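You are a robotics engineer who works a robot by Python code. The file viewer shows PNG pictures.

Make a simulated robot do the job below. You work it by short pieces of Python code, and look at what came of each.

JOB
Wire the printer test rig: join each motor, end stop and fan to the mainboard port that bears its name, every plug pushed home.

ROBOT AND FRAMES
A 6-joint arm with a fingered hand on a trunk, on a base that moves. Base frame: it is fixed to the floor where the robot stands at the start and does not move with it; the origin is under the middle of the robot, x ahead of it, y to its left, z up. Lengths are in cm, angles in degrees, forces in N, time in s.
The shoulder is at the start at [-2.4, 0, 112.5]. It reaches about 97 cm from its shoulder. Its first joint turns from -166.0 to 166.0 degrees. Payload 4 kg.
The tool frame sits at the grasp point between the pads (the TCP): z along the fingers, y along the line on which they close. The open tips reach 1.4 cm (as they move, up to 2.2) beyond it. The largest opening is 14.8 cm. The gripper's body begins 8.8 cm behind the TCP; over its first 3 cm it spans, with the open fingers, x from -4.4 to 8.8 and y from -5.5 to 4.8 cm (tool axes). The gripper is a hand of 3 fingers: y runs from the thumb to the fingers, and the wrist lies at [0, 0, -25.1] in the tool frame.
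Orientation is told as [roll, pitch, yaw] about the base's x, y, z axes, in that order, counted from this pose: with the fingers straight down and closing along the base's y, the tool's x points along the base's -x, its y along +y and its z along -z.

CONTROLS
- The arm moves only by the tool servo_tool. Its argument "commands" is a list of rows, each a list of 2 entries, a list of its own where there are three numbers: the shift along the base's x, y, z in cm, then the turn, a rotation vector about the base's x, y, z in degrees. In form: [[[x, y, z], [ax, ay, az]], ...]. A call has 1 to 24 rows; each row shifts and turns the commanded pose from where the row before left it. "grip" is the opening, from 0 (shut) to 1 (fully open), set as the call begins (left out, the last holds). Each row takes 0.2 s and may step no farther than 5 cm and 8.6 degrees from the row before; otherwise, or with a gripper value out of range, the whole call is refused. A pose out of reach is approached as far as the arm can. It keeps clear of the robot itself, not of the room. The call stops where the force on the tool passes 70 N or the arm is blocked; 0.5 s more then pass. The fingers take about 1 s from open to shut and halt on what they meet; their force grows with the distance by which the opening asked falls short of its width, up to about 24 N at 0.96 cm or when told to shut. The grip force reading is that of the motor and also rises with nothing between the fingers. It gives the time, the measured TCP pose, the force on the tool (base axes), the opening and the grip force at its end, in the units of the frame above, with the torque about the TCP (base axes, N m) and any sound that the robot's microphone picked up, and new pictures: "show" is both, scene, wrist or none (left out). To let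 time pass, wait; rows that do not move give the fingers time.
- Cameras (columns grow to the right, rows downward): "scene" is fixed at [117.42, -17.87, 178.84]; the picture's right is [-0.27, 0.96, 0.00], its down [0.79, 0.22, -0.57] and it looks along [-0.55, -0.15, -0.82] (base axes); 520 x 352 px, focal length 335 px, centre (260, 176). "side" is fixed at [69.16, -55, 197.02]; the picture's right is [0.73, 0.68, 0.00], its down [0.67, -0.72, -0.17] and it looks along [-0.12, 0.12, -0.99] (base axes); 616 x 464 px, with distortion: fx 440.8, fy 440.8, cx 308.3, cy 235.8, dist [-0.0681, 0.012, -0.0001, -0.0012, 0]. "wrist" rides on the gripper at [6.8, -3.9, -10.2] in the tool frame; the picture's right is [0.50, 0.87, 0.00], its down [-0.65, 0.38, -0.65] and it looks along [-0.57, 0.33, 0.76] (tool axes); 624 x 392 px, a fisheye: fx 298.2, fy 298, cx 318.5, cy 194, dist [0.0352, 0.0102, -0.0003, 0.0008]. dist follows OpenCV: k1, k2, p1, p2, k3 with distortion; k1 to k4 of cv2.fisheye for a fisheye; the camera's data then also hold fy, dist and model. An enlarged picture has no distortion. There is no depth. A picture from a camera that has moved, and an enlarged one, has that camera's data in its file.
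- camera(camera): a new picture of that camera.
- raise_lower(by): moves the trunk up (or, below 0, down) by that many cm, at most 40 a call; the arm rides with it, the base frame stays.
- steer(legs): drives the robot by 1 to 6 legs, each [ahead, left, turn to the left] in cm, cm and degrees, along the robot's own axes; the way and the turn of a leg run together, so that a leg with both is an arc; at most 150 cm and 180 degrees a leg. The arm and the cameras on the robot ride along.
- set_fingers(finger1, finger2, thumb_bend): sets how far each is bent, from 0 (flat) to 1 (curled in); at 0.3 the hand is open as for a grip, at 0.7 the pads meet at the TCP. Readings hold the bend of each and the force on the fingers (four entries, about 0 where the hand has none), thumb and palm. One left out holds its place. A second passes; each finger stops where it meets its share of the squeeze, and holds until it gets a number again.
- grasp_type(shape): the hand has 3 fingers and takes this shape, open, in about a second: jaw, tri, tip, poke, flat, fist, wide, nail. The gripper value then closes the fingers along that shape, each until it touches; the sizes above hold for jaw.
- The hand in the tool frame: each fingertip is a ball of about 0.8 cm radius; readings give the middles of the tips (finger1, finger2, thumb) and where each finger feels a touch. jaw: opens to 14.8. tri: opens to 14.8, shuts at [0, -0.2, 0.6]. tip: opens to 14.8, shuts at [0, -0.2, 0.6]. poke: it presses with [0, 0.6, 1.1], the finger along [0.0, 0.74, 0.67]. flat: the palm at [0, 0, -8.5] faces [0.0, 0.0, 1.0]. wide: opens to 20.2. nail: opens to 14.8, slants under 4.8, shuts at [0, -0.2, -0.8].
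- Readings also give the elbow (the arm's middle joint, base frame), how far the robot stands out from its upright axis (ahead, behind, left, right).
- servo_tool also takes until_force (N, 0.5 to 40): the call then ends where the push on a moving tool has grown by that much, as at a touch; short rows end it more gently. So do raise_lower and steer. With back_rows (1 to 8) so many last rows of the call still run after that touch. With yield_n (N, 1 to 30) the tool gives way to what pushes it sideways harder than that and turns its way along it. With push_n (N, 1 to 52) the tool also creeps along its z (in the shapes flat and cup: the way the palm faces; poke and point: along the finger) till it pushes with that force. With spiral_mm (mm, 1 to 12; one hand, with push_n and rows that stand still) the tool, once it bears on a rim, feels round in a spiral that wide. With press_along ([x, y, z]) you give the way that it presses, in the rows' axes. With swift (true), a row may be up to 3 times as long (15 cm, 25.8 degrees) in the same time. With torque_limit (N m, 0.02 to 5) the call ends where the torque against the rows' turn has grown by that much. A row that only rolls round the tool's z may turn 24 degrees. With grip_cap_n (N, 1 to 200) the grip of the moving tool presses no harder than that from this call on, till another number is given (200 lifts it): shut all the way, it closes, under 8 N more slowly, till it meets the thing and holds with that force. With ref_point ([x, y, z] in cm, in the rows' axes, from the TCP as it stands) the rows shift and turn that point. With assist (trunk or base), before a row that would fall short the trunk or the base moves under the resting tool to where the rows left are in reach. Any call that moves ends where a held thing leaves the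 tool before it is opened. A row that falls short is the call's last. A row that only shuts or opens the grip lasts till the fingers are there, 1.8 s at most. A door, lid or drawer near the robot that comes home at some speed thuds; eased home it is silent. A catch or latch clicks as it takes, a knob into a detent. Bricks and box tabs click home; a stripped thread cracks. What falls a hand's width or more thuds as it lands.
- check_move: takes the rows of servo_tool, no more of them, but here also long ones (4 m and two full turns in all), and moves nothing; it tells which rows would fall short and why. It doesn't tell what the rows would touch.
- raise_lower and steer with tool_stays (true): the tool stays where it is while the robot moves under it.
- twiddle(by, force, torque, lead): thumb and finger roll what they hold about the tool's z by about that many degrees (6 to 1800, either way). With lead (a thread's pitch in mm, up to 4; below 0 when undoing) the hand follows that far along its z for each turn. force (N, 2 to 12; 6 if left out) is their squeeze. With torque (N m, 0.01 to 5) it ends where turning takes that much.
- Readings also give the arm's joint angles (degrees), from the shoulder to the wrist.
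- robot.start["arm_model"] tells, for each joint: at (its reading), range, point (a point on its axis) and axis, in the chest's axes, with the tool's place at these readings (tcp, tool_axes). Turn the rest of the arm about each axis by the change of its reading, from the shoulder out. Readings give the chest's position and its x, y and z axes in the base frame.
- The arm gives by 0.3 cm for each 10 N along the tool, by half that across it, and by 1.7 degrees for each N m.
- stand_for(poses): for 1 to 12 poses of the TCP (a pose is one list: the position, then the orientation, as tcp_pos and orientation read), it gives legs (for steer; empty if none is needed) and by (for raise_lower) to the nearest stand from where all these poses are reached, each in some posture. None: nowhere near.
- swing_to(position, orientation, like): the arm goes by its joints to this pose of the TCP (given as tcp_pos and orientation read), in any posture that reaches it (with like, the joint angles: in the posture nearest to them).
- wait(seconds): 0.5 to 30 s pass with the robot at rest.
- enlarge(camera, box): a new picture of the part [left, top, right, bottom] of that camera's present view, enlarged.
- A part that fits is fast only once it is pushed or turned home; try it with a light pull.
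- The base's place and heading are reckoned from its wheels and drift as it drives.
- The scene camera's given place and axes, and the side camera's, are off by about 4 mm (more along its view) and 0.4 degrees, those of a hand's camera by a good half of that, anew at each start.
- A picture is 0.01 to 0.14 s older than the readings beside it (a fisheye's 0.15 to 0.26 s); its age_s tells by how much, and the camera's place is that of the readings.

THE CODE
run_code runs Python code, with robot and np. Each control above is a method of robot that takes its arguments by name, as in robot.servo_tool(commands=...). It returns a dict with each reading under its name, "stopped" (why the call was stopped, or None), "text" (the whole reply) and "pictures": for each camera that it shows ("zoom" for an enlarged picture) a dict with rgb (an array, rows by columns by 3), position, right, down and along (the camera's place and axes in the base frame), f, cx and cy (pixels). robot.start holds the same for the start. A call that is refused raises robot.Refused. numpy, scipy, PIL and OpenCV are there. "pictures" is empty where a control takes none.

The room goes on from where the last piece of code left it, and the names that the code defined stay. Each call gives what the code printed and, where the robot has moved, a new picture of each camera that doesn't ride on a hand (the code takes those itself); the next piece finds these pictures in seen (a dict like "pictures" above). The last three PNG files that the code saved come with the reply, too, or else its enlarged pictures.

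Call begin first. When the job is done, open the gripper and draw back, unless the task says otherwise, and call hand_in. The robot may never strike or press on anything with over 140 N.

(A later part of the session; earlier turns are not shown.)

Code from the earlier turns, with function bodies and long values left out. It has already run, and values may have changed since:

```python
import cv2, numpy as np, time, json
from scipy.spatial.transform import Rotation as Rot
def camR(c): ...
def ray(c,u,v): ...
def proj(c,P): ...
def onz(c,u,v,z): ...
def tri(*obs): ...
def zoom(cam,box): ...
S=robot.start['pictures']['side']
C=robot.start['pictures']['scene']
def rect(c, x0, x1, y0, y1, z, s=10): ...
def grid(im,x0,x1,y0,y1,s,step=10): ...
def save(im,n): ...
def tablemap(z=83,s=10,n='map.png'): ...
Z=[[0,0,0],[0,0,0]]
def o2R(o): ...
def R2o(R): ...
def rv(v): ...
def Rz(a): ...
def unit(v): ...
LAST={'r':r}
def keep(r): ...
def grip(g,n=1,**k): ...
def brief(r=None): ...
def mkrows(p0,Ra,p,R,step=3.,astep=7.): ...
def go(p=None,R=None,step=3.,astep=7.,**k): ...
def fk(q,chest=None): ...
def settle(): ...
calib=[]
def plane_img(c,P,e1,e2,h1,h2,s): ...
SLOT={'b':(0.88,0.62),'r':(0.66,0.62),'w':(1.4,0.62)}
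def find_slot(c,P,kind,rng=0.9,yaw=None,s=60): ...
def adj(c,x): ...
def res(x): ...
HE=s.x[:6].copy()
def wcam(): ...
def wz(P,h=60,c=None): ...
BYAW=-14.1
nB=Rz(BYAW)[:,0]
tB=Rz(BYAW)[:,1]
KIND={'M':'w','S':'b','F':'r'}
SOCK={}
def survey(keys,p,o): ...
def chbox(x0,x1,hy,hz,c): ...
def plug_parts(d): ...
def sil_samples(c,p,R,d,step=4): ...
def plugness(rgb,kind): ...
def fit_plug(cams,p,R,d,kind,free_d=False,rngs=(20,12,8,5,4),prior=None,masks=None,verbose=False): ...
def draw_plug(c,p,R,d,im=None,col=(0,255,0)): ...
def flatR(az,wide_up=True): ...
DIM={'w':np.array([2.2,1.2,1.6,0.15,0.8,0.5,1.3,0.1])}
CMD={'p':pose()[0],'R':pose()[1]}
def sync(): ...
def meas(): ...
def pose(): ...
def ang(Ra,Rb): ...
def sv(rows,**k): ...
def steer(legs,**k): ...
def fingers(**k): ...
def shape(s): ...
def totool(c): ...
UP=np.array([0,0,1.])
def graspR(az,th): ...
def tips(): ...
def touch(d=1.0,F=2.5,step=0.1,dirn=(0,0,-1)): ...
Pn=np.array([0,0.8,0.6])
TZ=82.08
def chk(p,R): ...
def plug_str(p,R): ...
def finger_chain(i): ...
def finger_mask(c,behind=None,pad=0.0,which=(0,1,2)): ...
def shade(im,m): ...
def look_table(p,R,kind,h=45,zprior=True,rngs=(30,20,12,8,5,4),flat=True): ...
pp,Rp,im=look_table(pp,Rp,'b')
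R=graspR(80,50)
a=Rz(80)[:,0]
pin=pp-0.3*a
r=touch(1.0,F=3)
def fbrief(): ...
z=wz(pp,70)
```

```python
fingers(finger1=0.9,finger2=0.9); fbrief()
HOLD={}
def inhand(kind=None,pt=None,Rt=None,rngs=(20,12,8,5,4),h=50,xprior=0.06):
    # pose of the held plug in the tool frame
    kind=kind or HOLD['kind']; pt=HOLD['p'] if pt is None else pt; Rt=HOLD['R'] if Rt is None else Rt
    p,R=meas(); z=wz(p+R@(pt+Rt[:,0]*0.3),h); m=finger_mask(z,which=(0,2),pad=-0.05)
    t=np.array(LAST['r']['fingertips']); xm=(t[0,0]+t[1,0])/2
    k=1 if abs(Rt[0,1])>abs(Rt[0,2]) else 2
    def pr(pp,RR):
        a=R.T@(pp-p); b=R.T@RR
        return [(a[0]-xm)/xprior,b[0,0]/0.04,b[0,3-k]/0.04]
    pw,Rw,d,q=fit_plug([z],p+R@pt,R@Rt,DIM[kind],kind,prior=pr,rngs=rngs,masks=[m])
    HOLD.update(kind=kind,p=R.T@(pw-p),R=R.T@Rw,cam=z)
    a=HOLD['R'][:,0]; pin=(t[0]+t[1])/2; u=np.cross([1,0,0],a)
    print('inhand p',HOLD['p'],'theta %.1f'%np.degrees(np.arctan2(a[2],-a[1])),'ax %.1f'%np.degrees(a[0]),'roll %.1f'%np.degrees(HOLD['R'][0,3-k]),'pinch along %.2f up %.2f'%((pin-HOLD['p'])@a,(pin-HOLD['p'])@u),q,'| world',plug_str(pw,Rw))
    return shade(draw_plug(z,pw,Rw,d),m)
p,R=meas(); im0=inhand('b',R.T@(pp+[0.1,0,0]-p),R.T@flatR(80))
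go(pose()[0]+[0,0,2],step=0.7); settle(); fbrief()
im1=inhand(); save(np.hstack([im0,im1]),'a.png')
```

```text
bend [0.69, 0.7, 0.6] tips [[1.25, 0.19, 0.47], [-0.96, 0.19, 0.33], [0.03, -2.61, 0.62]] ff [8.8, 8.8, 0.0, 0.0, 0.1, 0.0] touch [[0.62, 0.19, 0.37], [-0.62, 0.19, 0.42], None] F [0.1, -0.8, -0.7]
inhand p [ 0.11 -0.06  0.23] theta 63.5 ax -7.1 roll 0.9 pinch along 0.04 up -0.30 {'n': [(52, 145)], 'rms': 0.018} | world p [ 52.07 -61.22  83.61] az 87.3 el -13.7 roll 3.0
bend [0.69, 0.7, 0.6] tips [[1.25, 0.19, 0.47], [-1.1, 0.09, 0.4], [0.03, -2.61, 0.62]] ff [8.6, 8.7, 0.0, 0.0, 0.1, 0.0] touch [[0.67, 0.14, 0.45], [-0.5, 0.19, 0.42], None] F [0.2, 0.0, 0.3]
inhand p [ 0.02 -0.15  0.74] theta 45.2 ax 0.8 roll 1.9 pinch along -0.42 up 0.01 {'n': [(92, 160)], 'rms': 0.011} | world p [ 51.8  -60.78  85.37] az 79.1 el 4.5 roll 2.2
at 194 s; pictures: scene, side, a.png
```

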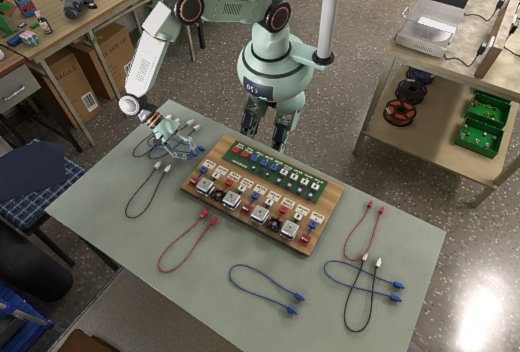

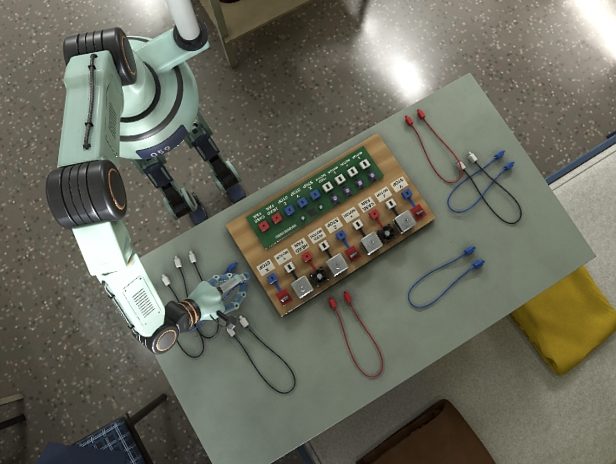

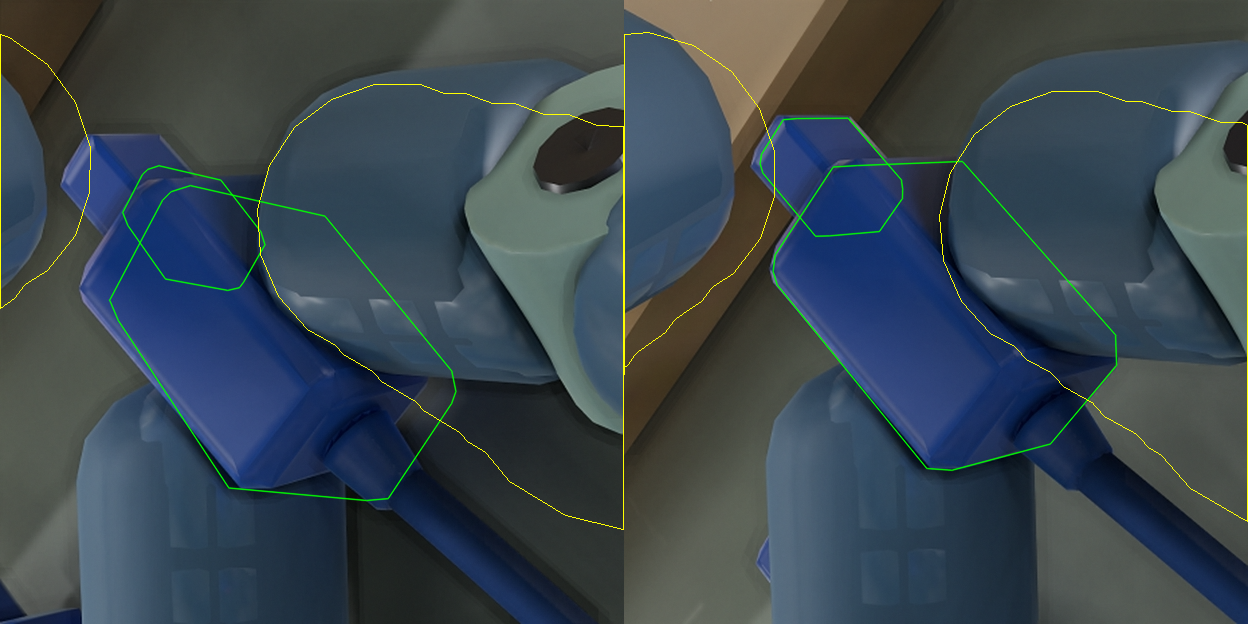

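```python
ims=[]
for b in [0.63,0.645,0.66,0.675]:
    fingers(thumb_bend=b); fbrief(); ims.append(inhand())
save(np.vstack([np.hstack(ims[:2]),np.hstack(ims[2:])]),'a.png')
```

```text
bend [0.69, 0.7, 0.63] tips [[1.25, 0.19, 0.47], [-1.1, 0.09, 0.4], [-0.04, -2.18, 0.57]] ff [8.8, 8.8, 0.1, 0.0, 0.2, 0.1] touch [[0.75, 0.17, 0.42], [-0.52, 0.29, 0.37], None] F [0.4, 0.0, -0.9]
inhand p [ 0.02 -0.15  0.74] theta 45.0 ax 1.2 roll 2.3 pinch along -0.42 up 0.01 {'n': [(70, 159)], 'rms': 0.01} | world p [ 51.8  -60.79  85.36] az 78.7 el 4.7 roll 2.6
bend [0.68, 0.7, 0.65] tips [[1.19, 0.23, 0.47], [-1.01, 0.26, 0.4], [-0.05, -1.8, 0.61]] ff [9.0, 9.0, 0.1, 0.0, 1.7, 0.0] touch [[0.67, 0.37, 0.47], [-0.54, 0.13, 0.44], [-0.03, -1.3, 1.1]] F [0.2, 0.5, 0.2]
inhand p [ 0.05 -0.09  0.73] theta 47.5 ax 0.7 roll 1.4 pinch along -0.44 up -0.05 {'n': [(59, 160)], 'rms': 0.01} | world p [ 51.81 -60.84  85.34] az 79.2 el 2.2 roll 1.7
bend [0.68, 0.69, 0.67] tips [[1.19, 0.42, 0.59], [-1.05, 0.35, 0.47], [-0.04, -1.33, 0.59]] ff [9.0, 8.7, 0.1, 0.0, 3.6, 0.0] touch [[0.65, 0.34, 0.47], [-0.42, 0.33, 0.47], [-0.03, -0.78, 0.89]] F [-0.2, 0.1, -1.2]
inhand p [0.06 0.14 0.73] theta 54.1 ax 0.3 roll 2.1 pinch along -0.31 up -0.08 {'n': [(54, 156)], 'rms': 0.008} | world p [ 51.8  -60.98  85.16] az 79.7 el -4.4 roll 2.4
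bend [0.68, 0.69, 0.67] tips [[1.19, 0.42, 0.59], [-1.18, 0.33, 0.34], [0.07, -1.48, 0.58]] ff [8.2, 8.2, 0.0, 0.1, 2.1, 0.1] touch [[0.54, 0.3, 0.49], [-0.57, 0.36, 0.41], [-0.02, -0.97, 1.06]] F [0.1, -0.1, -0.5]
inhand p [-0.02  0.09  0.85] theta 54.6 ax 0.9 roll 2.1 pinch along -0.48 up -0.01 {'n': [(55, 156)], 'rms': 0.009} | world p [ 51.74 -60.84  85.11] az 79.1 el -4.9 roll 2.4
at 198 s; pictures: scene, side, a.png
```

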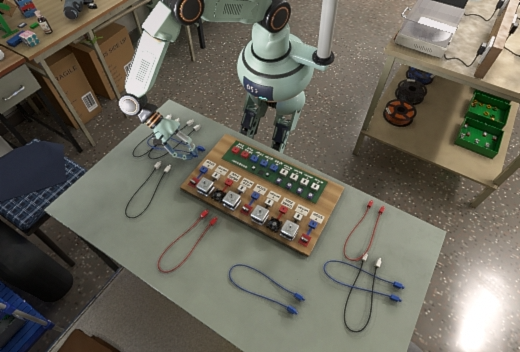

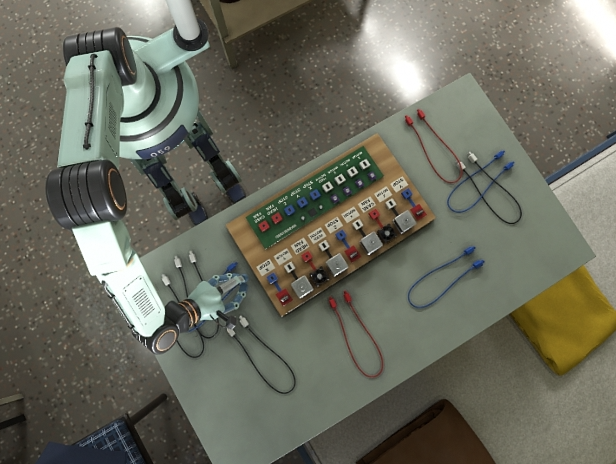

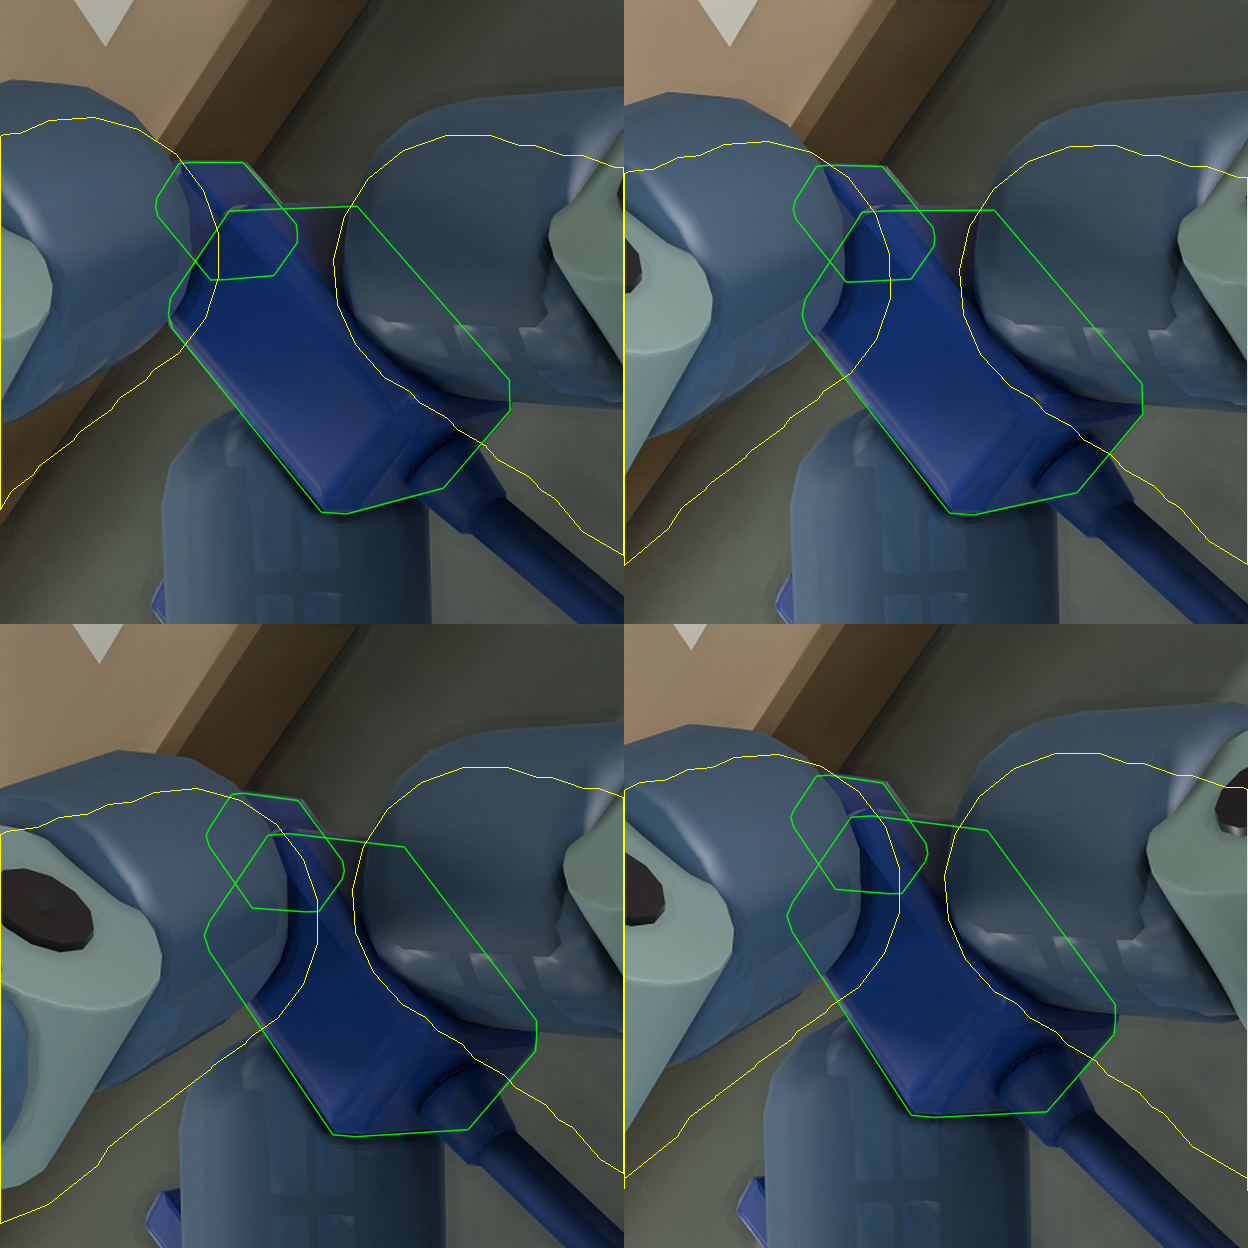

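```python
ims=[]
for b in [0.70,0.72,0.6]:
    fingers(thumb_bend=b); fbrief(); ims.append(inhand())
ims.append(inhand())
save(np.vstack([np.hstack(ims[:2]),np.hstack(ims[2:])]),'a.png')
```

```text
bend [0.69, 0.7, 0.7] tips [[1.07, 0.37, 0.51], [-0.89, 0.39, 0.38], [-0.05, -0.6, 0.57]] ff [8.0, 8.0, 0.1, 0.1, 3.3, 0.0] touch [[0.69, 0.6, 0.98], [-0.53, 0.42, 0.87], [-0.01, 0.04, 0.67]] F [0.0, -0.4, -0.3]
inhand p [0.12 0.65 0.73] theta 78.0 ax 0.2 roll 2.6 pinch along -0.23 up 0.32 {'n': [(35, 140)], 'rms': 0.01} | world p [ 51.8  -61.31  84.76] az 79.8 el -28.3 roll 2.8
bend [0.69, 0.7, 0.71] tips [[1.07, 0.37, 0.51], [-0.89, 0.39, 0.38], [0.1, -0.37, 0.34]] ff [8.0, 7.8, 0.0, 0.1, 4.8, 0.0] touch [[0.68, 0.61, 0.87], [-0.57, 0.61, 0.83], [-0.01, 0.09, 0.48]] F [0.0, -0.2, -0.3]
inhand p [0.12 0.73 0.76] theta 74.5 ax -1.2 roll 1.3 pinch along -0.21 up 0.42 {'n': [(31, 144)], 'rms': 0.011} | world p [ 51.79 -61.34  84.68] az 81.4 el -24.8 roll 2.2
bend [0.69, 0.7, 0.6] tips [[1.01, 0.3, 0.41], [-0.85, 0.27, 0.27], [0.0, -2.38, 0.35]] ff [7.0, 6.9, 0.0, 0.1, 0.0, 0.0] touch [[0.7, 0.3, 0.7], [-0.51, 0.28, 0.62], None] F [0.5, 0.6, 0.8]
inhand p [0.1  0.51 0.74] theta 76.5 ax -2.3 roll 1.7 pinch along -0.33 up 0.31 {'n': [(64, 142)], 'rms': 0.01} | world p [ 51.79 -61.22  84.87] az 82.6 el -26.8 roll 3.2
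inhand p [0.1  0.51 0.73] theta 76.6 ax -2.3 roll 1.5 pinch along -0.33 up 0.31 {'n': [(64, 142)], 'rms': 0.01} | world p [ 51.8  -61.22  84.88] az 82.7 el -26.9 roll 3.0
at 201 s; pictures: scene, side, a.png
```

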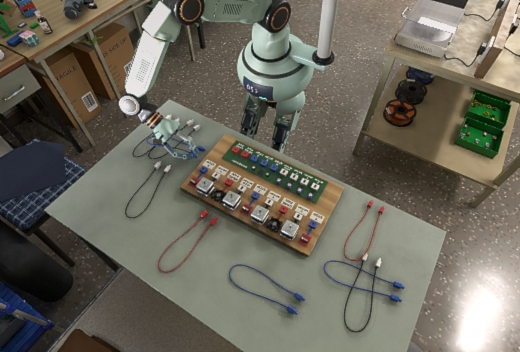

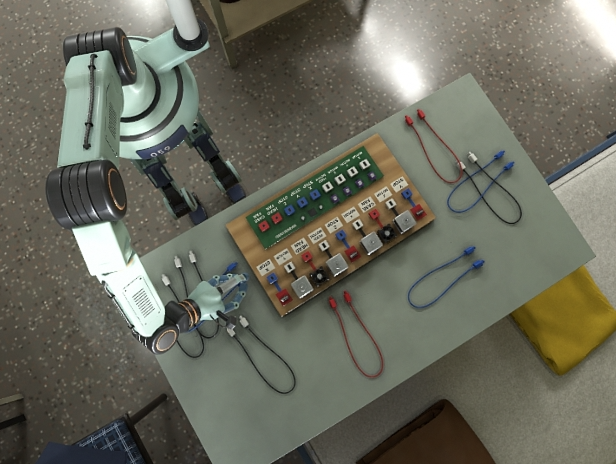

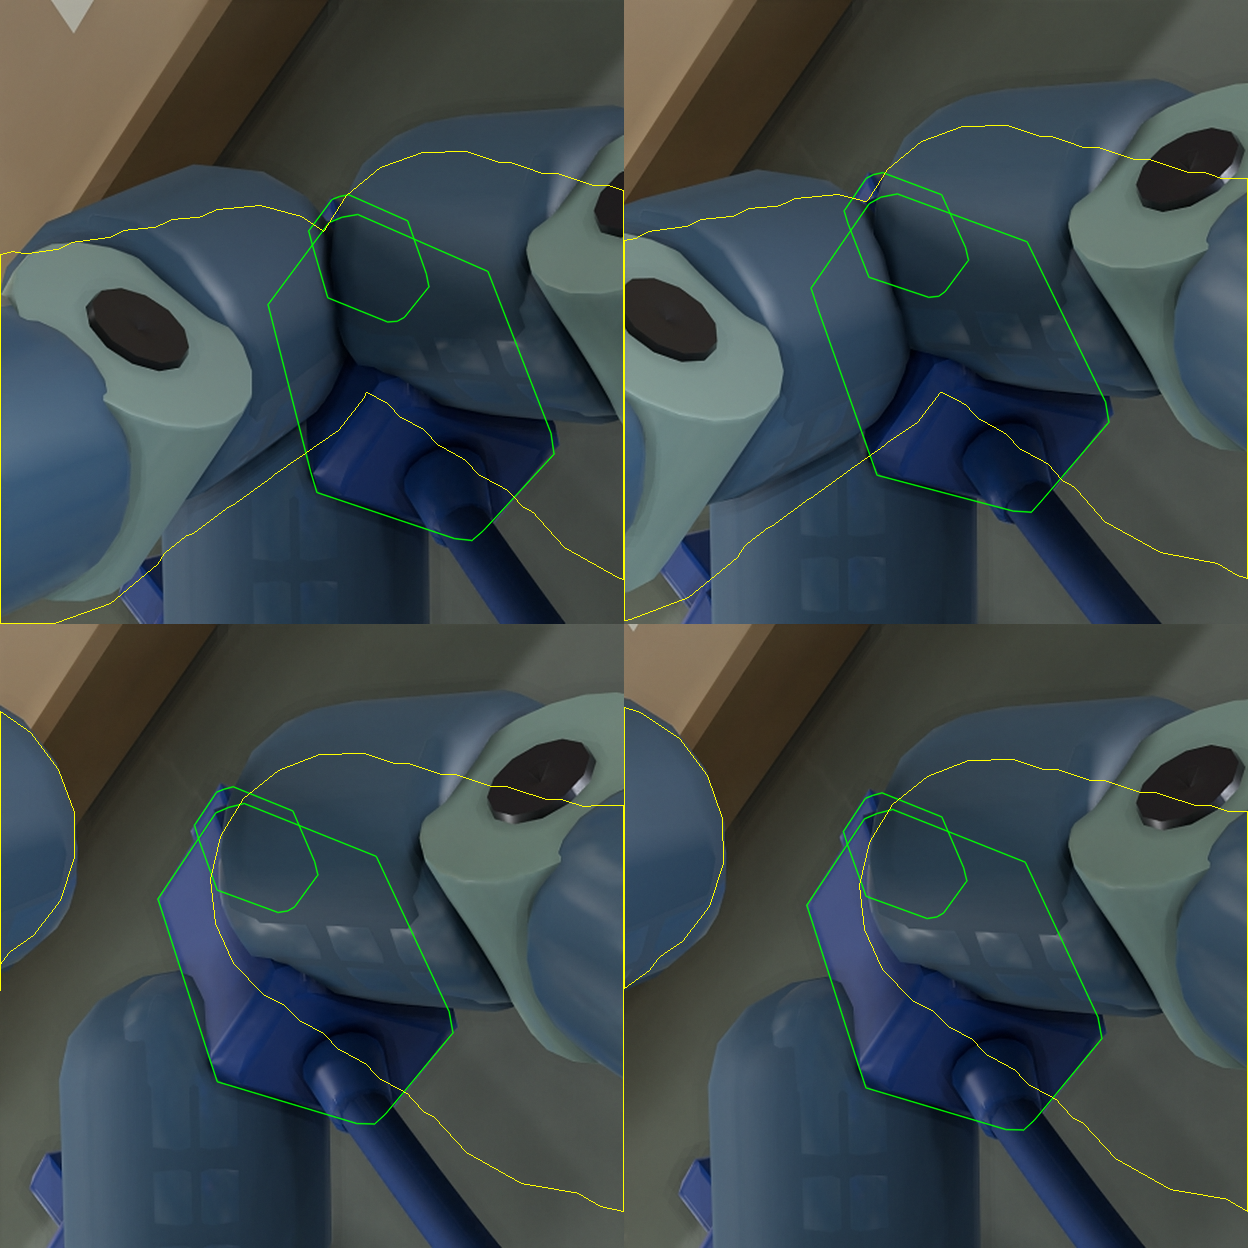

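```python
def insR(uaz):
    # tool rotation that stands the held plug upright, its wide axis along the slot, thumb side towards azimuth uaz
    Rt=HOLD['R']; a=Rt[:,0]; k=2 if abs(Rt[0,1])>abs(Rt[0,2]) else 1
    u=Rt[:,k]*np.sign(Rt[:,k]@np.cross([1,0,0],a))
    A=np.c_[a,u,np.cross(a,u)]; uw=Rz(uaz)[:,0]; B=np.c_[-UP,uw,np.cross(-UP,uw)]
    return B@A.T
def tip_t(): return HOLD['p']+HOLD['R'][:,0]*1.9
go(pose()[0]+[0,0,7],step=1.5)
R=insR(BYAW+180); tgt=SOCK['dXS']+[0,0,5]-R@tip_t(); print(R2o(R),chk(tgt,R))
go(tgt,R,step=1.5,astep=5); settle(); brief(); fbrief()
im=inhand(); save(np.hstack([im,cv2.resize(wcam()['rgb'],(993,624))]),'a.png')
def zoomat(cam,P,h=30):
    c={'side':S,'scene':C}[cam]; u,v=proj(c,[P])[0]; H,W=c['rgb'].shape[:2]; w=h*W/H
    u=np.clip(u,w,W-w); v=np.clip(v,h,H-h); return zoom(cam,[u-w,v-h,u+w,v+h])
save(zoomat('scene',SOCK['dXS']+[0,0,5],30)['rgb'],'b.png')
```

```text
[  13.4     2.34 -102.6 ] every row is in reach
t 207.8 p [56.23, -54.85, 92.48] o [13.2, 2.3, -102.6] F [0.4, 0.3, 0.4] T [-0.02, 0.01, -0.02] w 1.42 ff 6.7 q [-6.3, 27.4, 0.0, 105.1, 1.6, 26.6, 2.1]   []
bend [0.69, 0.7, 0.6] tips [[1.01, 0.3, 0.41], [-0.85, 0.27, 0.27], [0.07, -2.55, 0.35]] ff [7.0, 7.1, 0.0, 0.1, 0.0, 0.0] touch [[0.67, 0.36, 0.67], [-0.57, 0.35, 0.56], None] F [0.4, 0.3, 0.4]
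inhand p [0.03 0.51 0.79] theta 74.5 ax -2.2 roll 1.3 pinch along -0.38 up 0.33 {'n': [(69, 142)], 'rms': 0.011} | world p [ 56.9  -54.94  91.83] az 163.8 el -87.6 roll -2.4
at 208 s; pictures: scene, side, a.png, b.png
```

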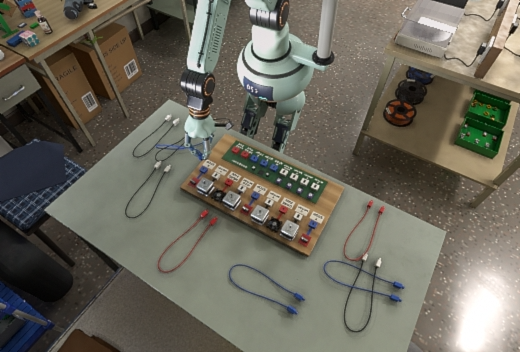

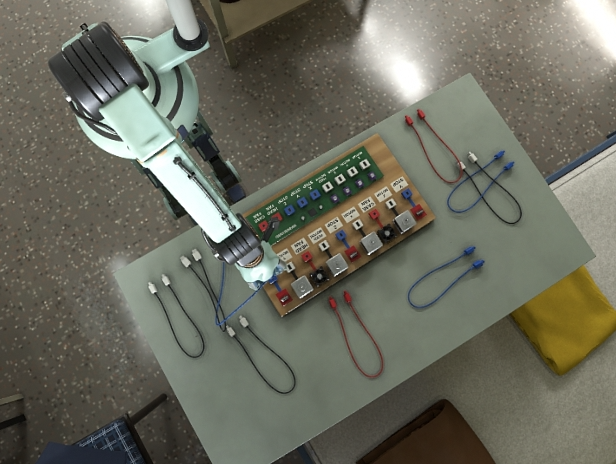

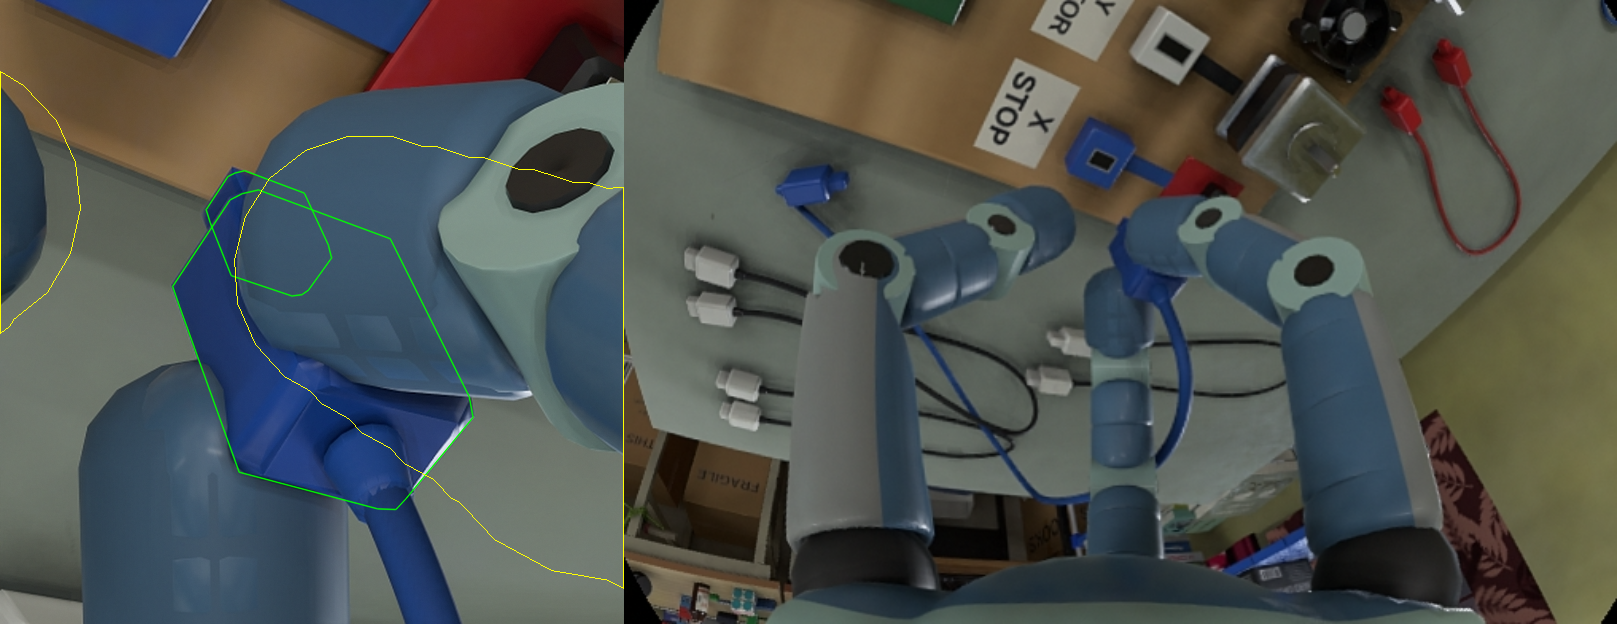

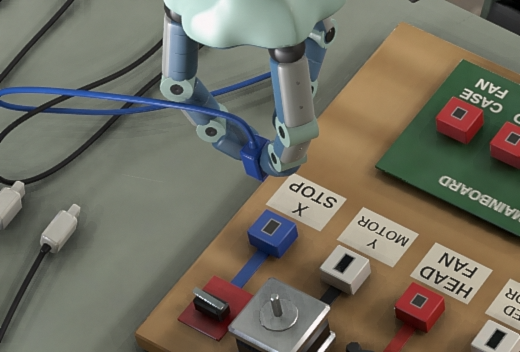

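```python
def see_slot(key,rng=0.8):
    z=wz(SOCK[key],40); Q,sc=find_slot(z,SOCK[key],KIND[key[2]],rng=rng)
    im=z['rgb'].copy(); L,W=SLOT[KIND[key[2]]]
    uv=proj(z,[Q+nB*i*L/2+tB*j*W/2 for i,j in ((1,1),(1,-1),(-1,-1),(-1,1))]); cv2.polylines(im,[(uv*16).astype(np.int32)],True,(0,255,0),1,cv2.LINE_AA,4)
    return Q,sc,im
def align(key,uaz,h,rng=0.8,move=True):
    im=inhand(); Q,sc,im2=see_slot(key,rng); p,R=meas(); tip=p+R@tip_t()
    e=tip-Q; print('slot',Q,round(sc,2),'tip-slot n,t,z',np.array([e@nB,e@tB,e[2]]),'tilt',R@HOLD['R'][:,0])
    if sc<0.55: print('slot not seen'); return np.hstack([im,im2])
    if move:
        Rn=insR(uaz); pn=Q+[0,0,h]-Rn@tip_t(); pc,Rc=pose()
        go(pc+(pn-p),Rn@R.T@Rc,step=1.0,astep=3); settle()
    return np.hstack([im,im2])
U=BYAW+180
a1=align('dXS',U,2.5); a2=align('dXS',U,1.2); a3=align('dXS',U,1.2,move=False); save(np.vstack([a2,a3]),'a.png')
save(zoomat('scene',SOCK['dXS']+[0,0,2],20)['rgb'],'b.png')
```

```text
inhand p [0.03 0.5  0.79] theta 74.5 ax -2.0 roll 1.3 pinch along -0.38 up 0.33 {'n': [(67, 142)], 'rms': 0.011} | world p [ 56.9  -54.95  91.82] az 160.7 el -87.6 roll -5.5
slot [ 56.89 -55.16  85.04] 0.9 tip-slot n,t,z [-0.12  0.22  4.89] tilt [-0.04  0.01 -1.  ]
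inhand p [0.08 0.48 1.  ] theta 74.0 ax -2.4 roll 1.1 pinch along -0.58 up 0.37 {'n': [(66, 144)], 'rms': 0.011} | world p [ 56.98 -55.18  89.45] az 167.7 el -89.6 roll 1.2
slot [ 56.87 -55.09  85.04] 0.9 tip-slot n,t,z [ 0.12 -0.06  2.52] tilt [-0.01  0.   -1.  ]
inhand p [0.06 0.65 1.02] theta 73.0 ax -1.2 roll 1.8 pinch along -0.54 up 0.54 {'n': [(61, 146)], 'rms': 0.011} | world p [ 56.93 -55.16  88.01] az 127.6 el -88.0 roll -37.8
slot [ 56.92 -55.14  85.04] 0.76 tip-slot n,t,z [-0.03  0.02  1.08] tilt [-0.02  0.03 -1.  ]
at 211 s; pictures: scene, side, a.png, b.png
```

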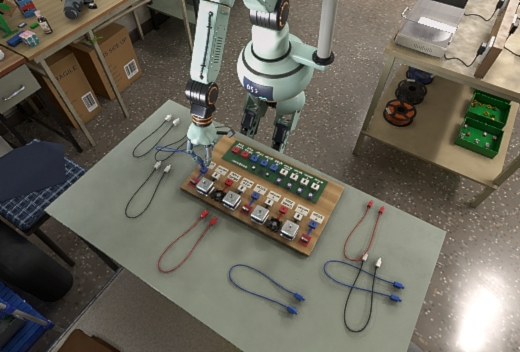

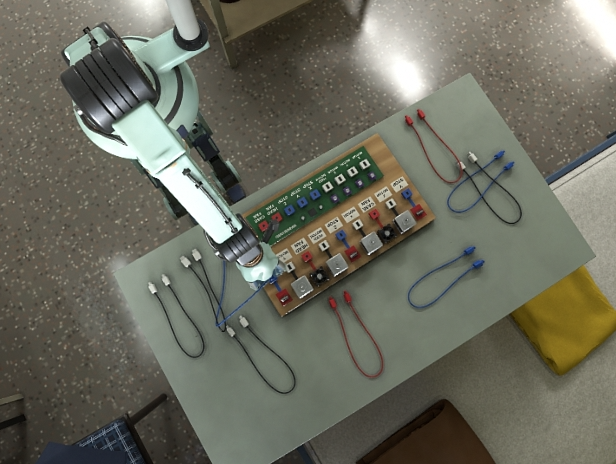

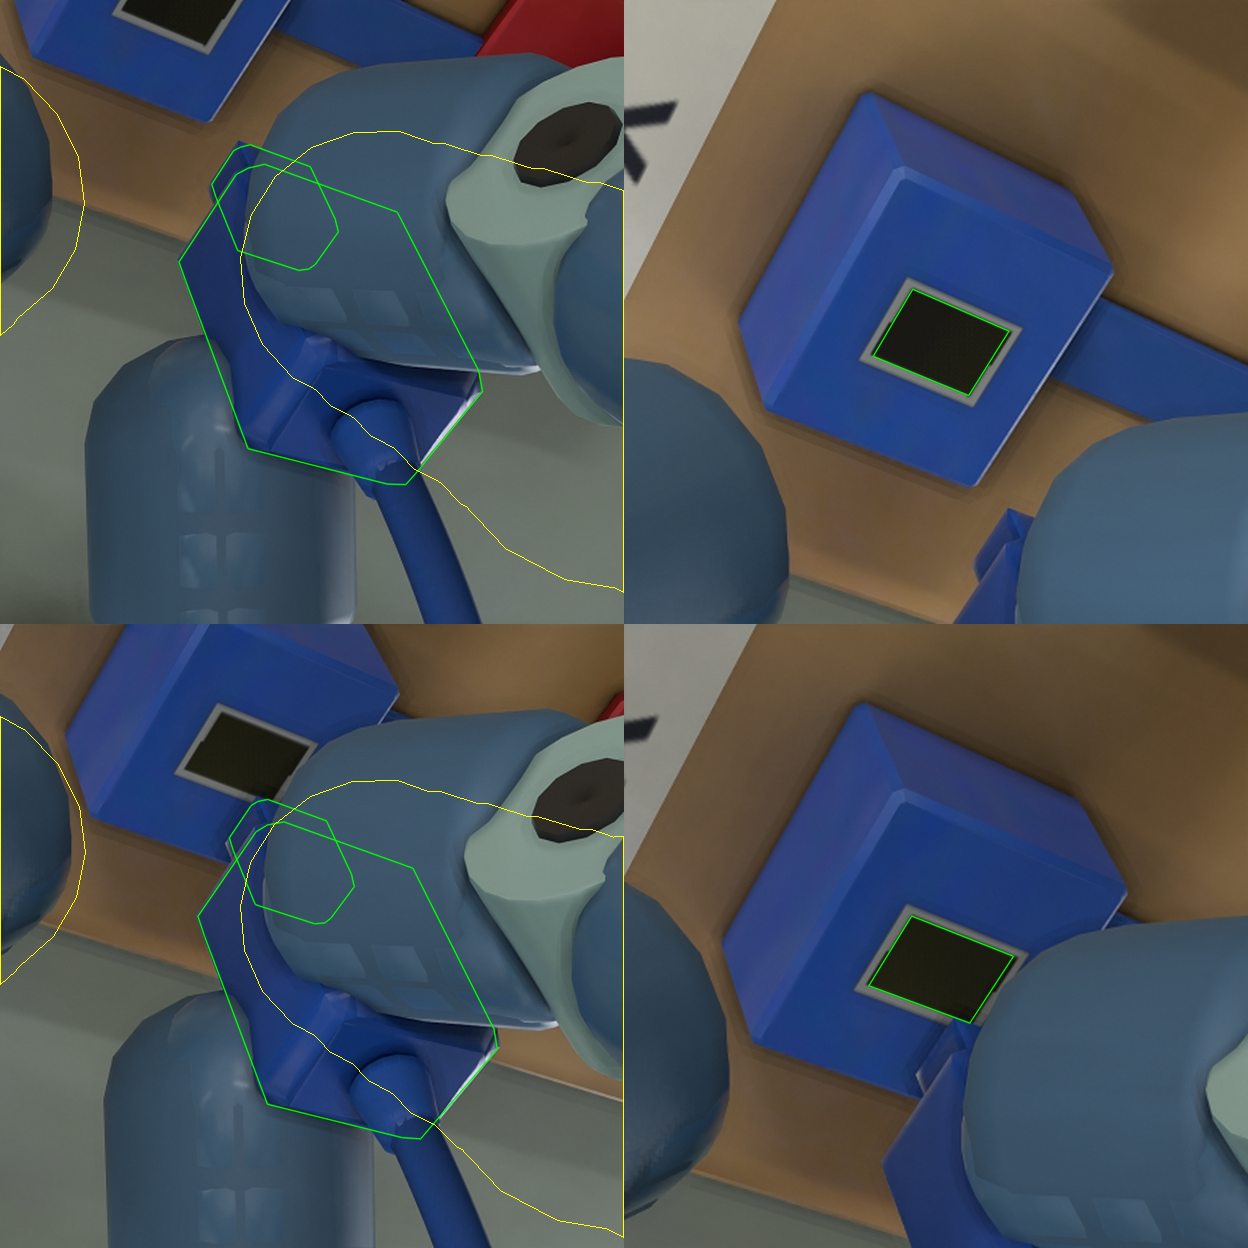

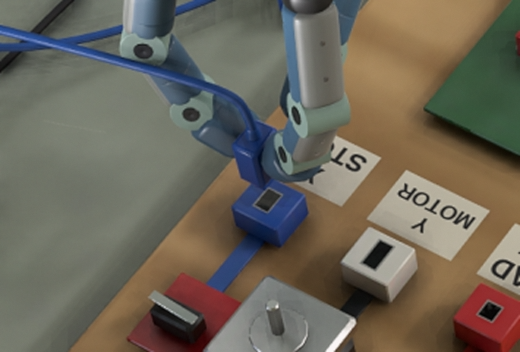

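```python
rows=[]
for r_,z_ in calib:
    p=np.array(r_['tcp_pos']);R=o2R(r_['orientation']); z_=adj(z_,HE)
    rows.append(np.r_[R.T@(z_['position']-p),Rot.from_matrix(R.T@camR(z_).T).as_rotvec(degrees=True)])
rows=np.array(rows); print(rows)
for i in range(3):
    rr=robot.camera(camera='wrist'); c=adj(rr['pictures']['wrist'],HE); print(totool(c)['position'],rr.get('tcp_pos'),LAST['r']['tcp_pos'],c['position'])
r=settle(); c=wcam(); print(totool(c)['position'],r['tcp_pos'],c['position'])
```

```text
[[  6.64  -4.02 -10.25 -37.47 -20.96  57.03]
 [  6.75  -3.96 -10.15 -37.53 -20.97  57.07]
 [  6.86  -4.   -10.34 -37.5  -21.11  56.94]
 [  6.6   -3.95 -10.18 -37.64 -21.06  57.17]
 [  6.44  -4.02 -10.19 -37.56 -21.11  57.01]
 [  6.63  -3.87 -10.18 -37.59 -21.    57.09]
 [  6.63  -3.86 -10.17 -37.58 -21.16  57.16]
 [  6.6   -3.84 -10.2  -37.66 -21.03  56.86]
 [  6.65  -3.87 -10.09 -37.49 -21.11  56.87]
 [  6.69  -3.89 -10.37 -37.65 -21.09  57.09]]
[  6.78  -3.96 -10.19] None [56.04, -55.06, 88.82] [ 51.09 -47.35  97.86]
[  6.78  -3.96 -10.19] None [56.04, -55.06, 88.82] [ 51.09 -47.35  97.86]
[  6.78  -3.96 -10.19] None [56.04, -55.06, 88.82] [ 51.09 -47.35  97.86]
[  6.78  -3.96 -10.19] [56.04, -55.06, 88.82] [ 51.09 -47.35  97.86]
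at 212 s; pictures: scene, side
```

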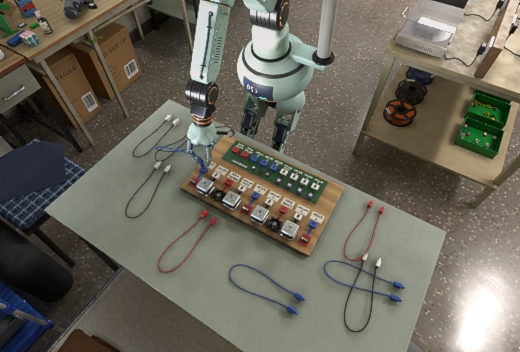

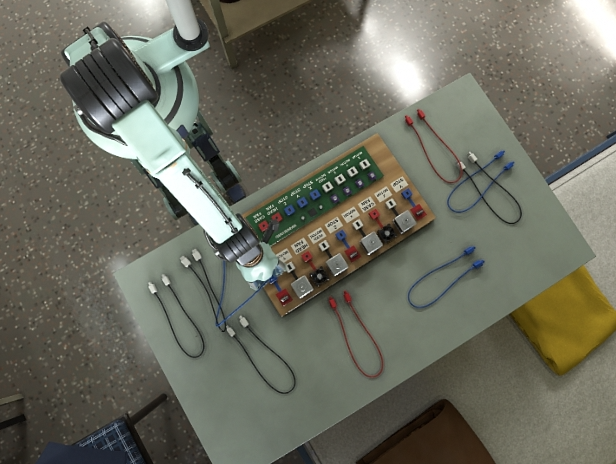

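```python
CTp=rows[:,:3].mean(0); CTR=rv(rows[:,3:].mean(0))
def avgR(Rs,w): return Rot.from_matrix(np.array(Rs)).mean(w).as_matrix()
EST={'t':None}
def raw(): r=LAST['r']; return np.array(r['tcp_pos'],float),o2R(r['orientation'])
def meas():
    if EST['t']==LAST['r']['clock']: return EST['p'].copy(),EST['R'].copy()
    return raw()
def place(c):
    p,R=meas(); d=dict(c); d['position']=p+R@CTp; M=R@CTR; d['right'],d['down'],d['along']=M[:,0],M[:,1],M[:,2]; return d
WC={}
def wcam():
    c=adj(robot.camera(camera='wrist')['pictures']['wrist'],HE); WC['c']=c
    Rc=camR(c).T@CTR.T; pc=c['position']-Rc@CTp; p,R=raw(); pk,Rk=pose()
    w=[1,1,1.5 if (np.linalg.norm(pk-p)<0.25 and ang(Rk,R)<0.8 and np.linalg.norm(LAST['r']['contact_force'])<2) else 0]
    EST.update(t=LAST['r']['clock'],p=np.average([p,pc,pk],0,w),R=avgR([R,Rc,Rk],w))
    return place(c)
def wz(P,h=60):
    if EST['t']!=LAST['r']['clock']: wcam()
    u,v=proj(place(WC['c']),[P])[0]; u=np.clip(u,h,624-h); v=np.clip(v,h,392-h)
    return place(zoom('wrist',[u-h,v-h,u+h,v+h]))
XM=[]
def keep(r):
    if 'tcp_pos' in r:
        LAST['r']=r; t=r.get('touch')
        if t and t[0] and t[1] and min(r['finger forces'][:2])>4 and np.linalg.norm(r['contact_force'])<2.5: XM.append((t[0][0]+t[1][0])/2)
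    return r
def fingers(**k): XM.clear(); return keep(robot.set_fingers(**k))
def inhand(kind=None,pt=None,Rt=None,rngs=(20,12,8,5,4),h=50,xprior=0.015,quiet=False):
    kind=kind or HOLD['kind']; pt=HOLD['p'] if pt is None else pt; Rt=HOLD['R'] if Rt is None else Rt
    wcam(); p,R=meas(); z=wz(p+R@(pt+Rt[:,0]*0.3),h); m=finger_mask(z,which=(0,2),pad=-0.05)
    t=np.array(LAST['r']['fingertips']); xm=np.mean(XM[-10:]+[(t[0,0]+t[1,0])/2])
    k=1 if abs(Rt[0,1])>abs(Rt[0,2]) else 2
    def pr(pp,RR):
        a=R.T@(pp-p); b=R.T@RR
        return [(a[0]-xm)/xprior,b[0,0]/0.03,b[0,3-k]/0.03]
    pw,Rw,d,q=fit_plug([z],p+R@pt,R@Rt,DIM[kind],kind,prior=pr,rngs=rngs,masks=[m])
    HOLD.update(kind=kind,p=R.T@(pw-p),R=R.T@Rw,cam=z,q=q)
    a=HOLD['R'][:,0]; pin=(t[0]+t[1])/2; u=np.cross([1,0,0],a); HOLD['theta']=np.degrees(np.arctan2(a[2],-a[1]))
    if not quiet: print('inhand p',HOLD['p'],'xm %.2f theta %.1f'%(xm,HOLD['theta']),'ax %.1f'%np.degrees(a[0]),'roll %.1f'%np.degrees(HOLD['R'][0,3-k]),'pinch along %.2f up %.2f'%((pin-HOLD['p'])@a,(pin-HOLD['p'])@u),q)
    return shade(draw_plug(z,pw,Rw,d),m)
go(pose()[0]+[0,0,1.3],step=0.7)
for i in range(5): sv([Z])
print(XM)
a1=align('dXS',U,2.0); a2=align('dXS',U,2.0,move=False)
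save(a2,'a.png')
```

```text
[0.08499999999999996, 0.05500000000000005, 0.08500000000000002, 0.125, 0.10999999999999999, 0.07999999999999996]
inhand p [0.08 0.55 0.79] xm 0.09 theta 74.1 ax -2.6 roll 0.9 pinch along -0.37 up 0.38 {'n': [(67, 142)], 'rms': 0.012}
slot [ 56.89 -55.17  85.04] 0.89 tip-slot n,t,z [-0.12  0.1   2.54] tilt [-0. -0. -1.]
inhand p [0.09 0.54 0.78] xm 0.10 theta 73.9 ax -2.5 roll 0.9 pinch along -0.31 up 0.40 {'n': [(65, 142)], 'rms': 0.012}
slot [ 56.89 -55.14  85.04] 0.88 tip-slot n,t,z [-0.01 -0.05  2.08] tilt [-0.  0. -1.]
at 216 s; pictures: scene, side, a.png
```

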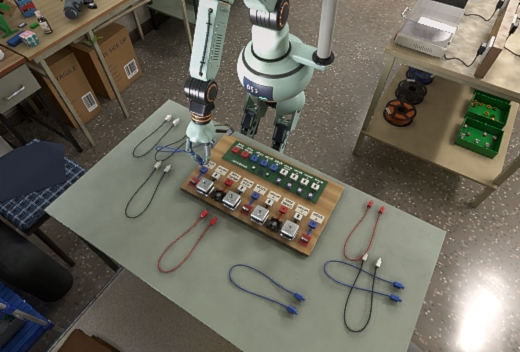

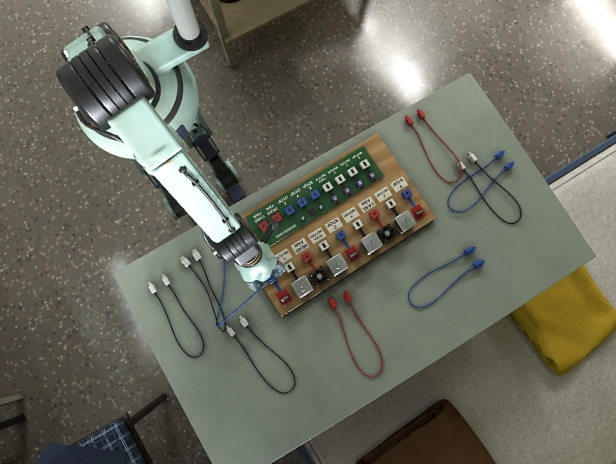

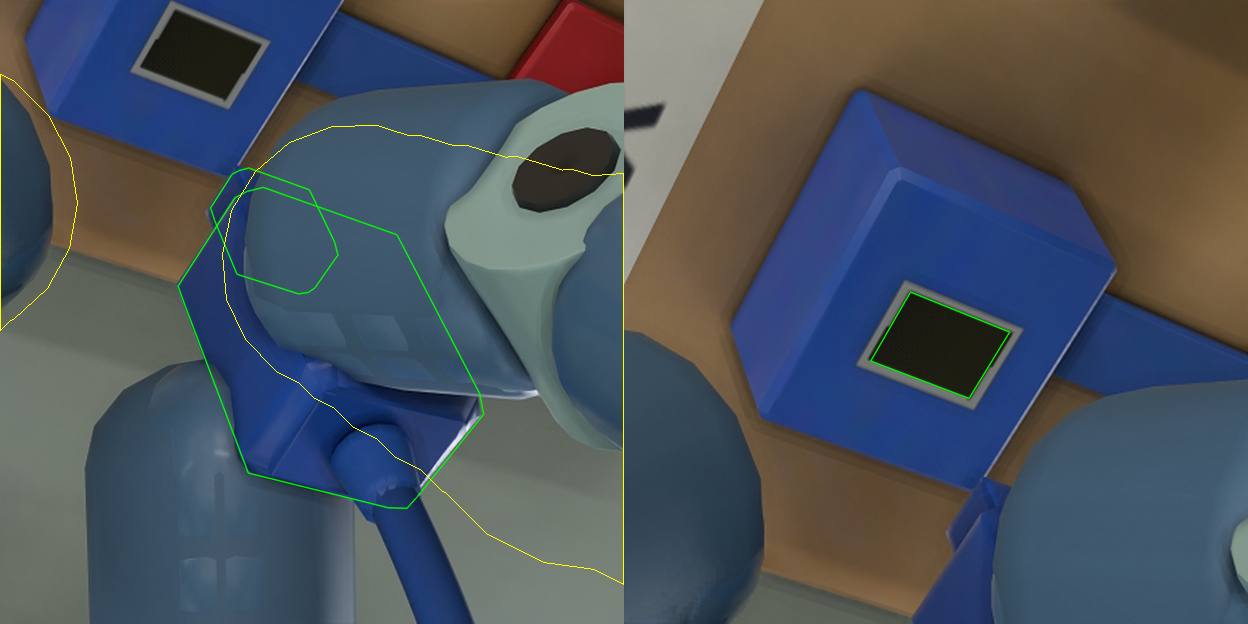

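```python
def tipz(key): p,R=raw(); return (p+R@tip_t())[2]-SOCK[key][2]
def sounds(r): return [l for l in r['text'].split('\n') if any(w in l for w in ('sound','click','thud','heard','left the'))]
def stepdown(key,n,dz=0.1,Fmax=6):
    for i in range(n):
        r=sv([[[0,0,-dz],[0,0,0]],Z,Z]); F=np.array(r.get('mean force',r['contact_force']))
        print('  tipz %.2f cmd %.2f F n,t,z'%(tipz(key),(CMD['p']+CMD['R']@tip_t())[2]-SOCK[key][2]),np.array([F@nB,F@tB,F[2]]),r['finger forces'][:2],sounds(r),r['stopped'] or '')
        if F[2]>Fmax or sounds(r): break
    return r
go(pose()[0]+[0,0,-1.7]+tB*0.03,step=0.6); settle()
r=stepdown('dXS',14,Fmax=4)
im=inhand(); save(im,'a.png'); save(zoomat('scene',SOCK['dXS']+[0,0,1],20)['rgb'],'b.png')
```

```text
tipz 0.26 cmd 0.24 F n,t,z [-0.03  0.36 -0.22] [7.1, 7.2] [] 
  tipz 0.26 cmd 0.17 F n,t,z [-0.09  0.53  0.17] [7.8, 7.1] [] 
  tipz 0.02 cmd 0.06 F n,t,z [-0.07  0.4   0.79] [7.8, 7.4] [] 
  tipz -0.03 cmd -0.04 F n,t,z [-0.03  0.3   1.3 ] [7.9, 7.6] [] 
  tipz -0.04 cmd -0.11 F n,t,z [-0.09  0.13  2.86] [8.1, 7.9] [] 
  tipz -0.04 cmd -0.21 F n,t,z [-0.21  0.03  2.9 ] [8.2, 7.8] [] 
  tipz -0.04 cmd -0.31 F n,t,z [-0.6   0.71  4.82] [8.7, 8.1] [] 
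inhand p [0.1  0.55 0.73] xm 0.11 theta 74.5 ax -0.9 roll 1.0 pinch along -0.26 up 0.37 {'n': [(70, 144)], 'rms': 0.013}
at 222 s; pictures: scene, side, a.png, b.png
```

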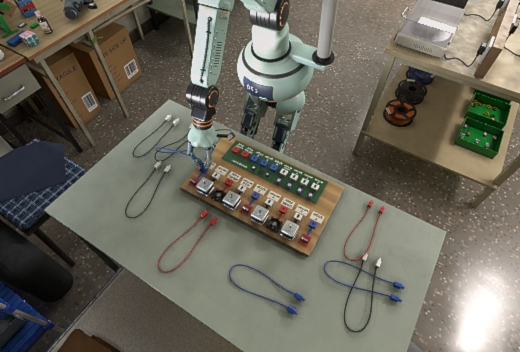

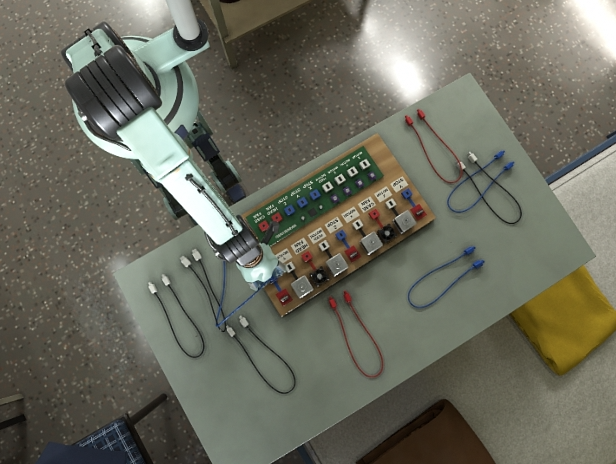

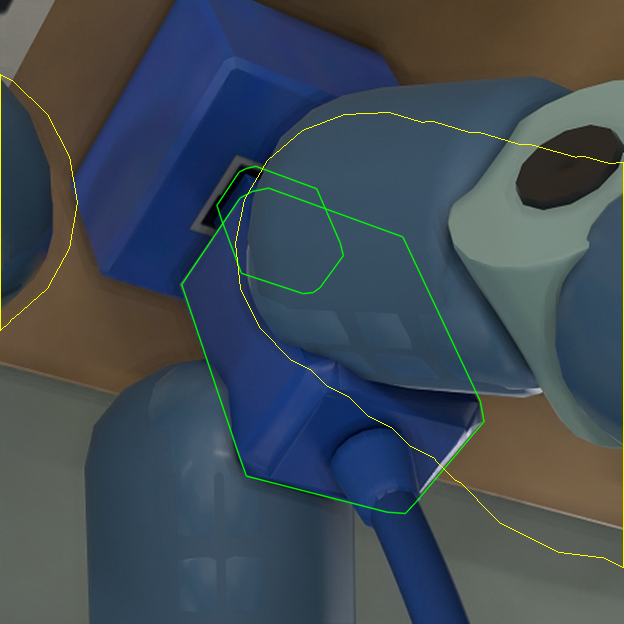

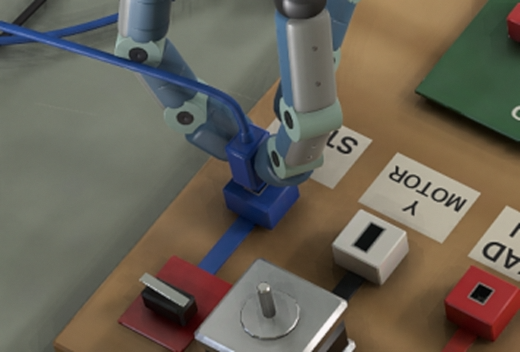

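```python
z=wz(SOCK['dXS']-nB*0.4,20); im=z['rgb']; im=(255*(im/255.)**0.6).astype(np.uint8)
p0=raw()[0]
r=sv([Z]*3,push_n=8,spiral_mm=3,press_along=[0,0,-1]); print(r['text']); d=raw()[0]-p0; print(d@nB,d@tB,tipz('dXS'))
im2=inhand(); save(np.hstack([im,im2]),'a.png'); save(zoomat('scene',SOCK['dXS']+[0,0,1],20)['rgb'],'b.png')
```

```text
clock: 235.4
tcp_pos: [56.05, -55.18, 86.35]
orientation: [15.6, 2.4, -103.3]
contact_force: [-0.1, 1.4, 1.5]
mean force: [-0.69, 0.52, 5.15]
wrist_torque: [0.02, -0.01, 0.01]
gripper_width: 1.36
finger_force: 9.0
shape: fingers
bend: [0.7, 0.71, 0.6]
finger forces: [8.3, 8.5, 0.0, 0.0, 0.0, 0.0]
fingertips: [[0.96, 0.17, 0.38], [-0.82, 0.18, 0.25], [0.07, -2.55, 0.35]]
touch: [[0.85, 0.23, 0.41], [-0.36, 0.3, 0.58], -]
joint angles: [-5.9, 33.6, 0.0, 108.0, 1.8, 15.0, 2.4]
elbow: [28.47, -51.3, 138.07]
joints allow a turn about the tool's z of: [170.0, -170.0]
the tool went since the first touch: [-0.13, -0.05, -1.05]
trunk travel left (down, up): [-27.5, 4.2]
robot x, y, heading: [3.69, -47.24, -15.3]
stands out: [55.1, 27.8, 35.9, 26.0]
chest position: [-1.38, -45.94, 112.96]
chest axes: [[0.9558, -0.2627, -0.1321], [0.265, 0.9642, -0.0001], [0.1274, -0.0349, 0.9912]]
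stopped in row 3: it sank and bears again, or is held from two sides; the commanded pose is now the measured one
-0.1454349219741224 -0.07777328249715355 -1.1395635307622172
inhand p [0.12 0.59 0.49] xm 0.12 theta 90.0 ax 0.0 roll -0.0 pinch along -0.18 up 0.41 {'n': [(20, 136)], 'rms': 0.015}
at 235 s; pictures: scene, side, a.png, b.png
```

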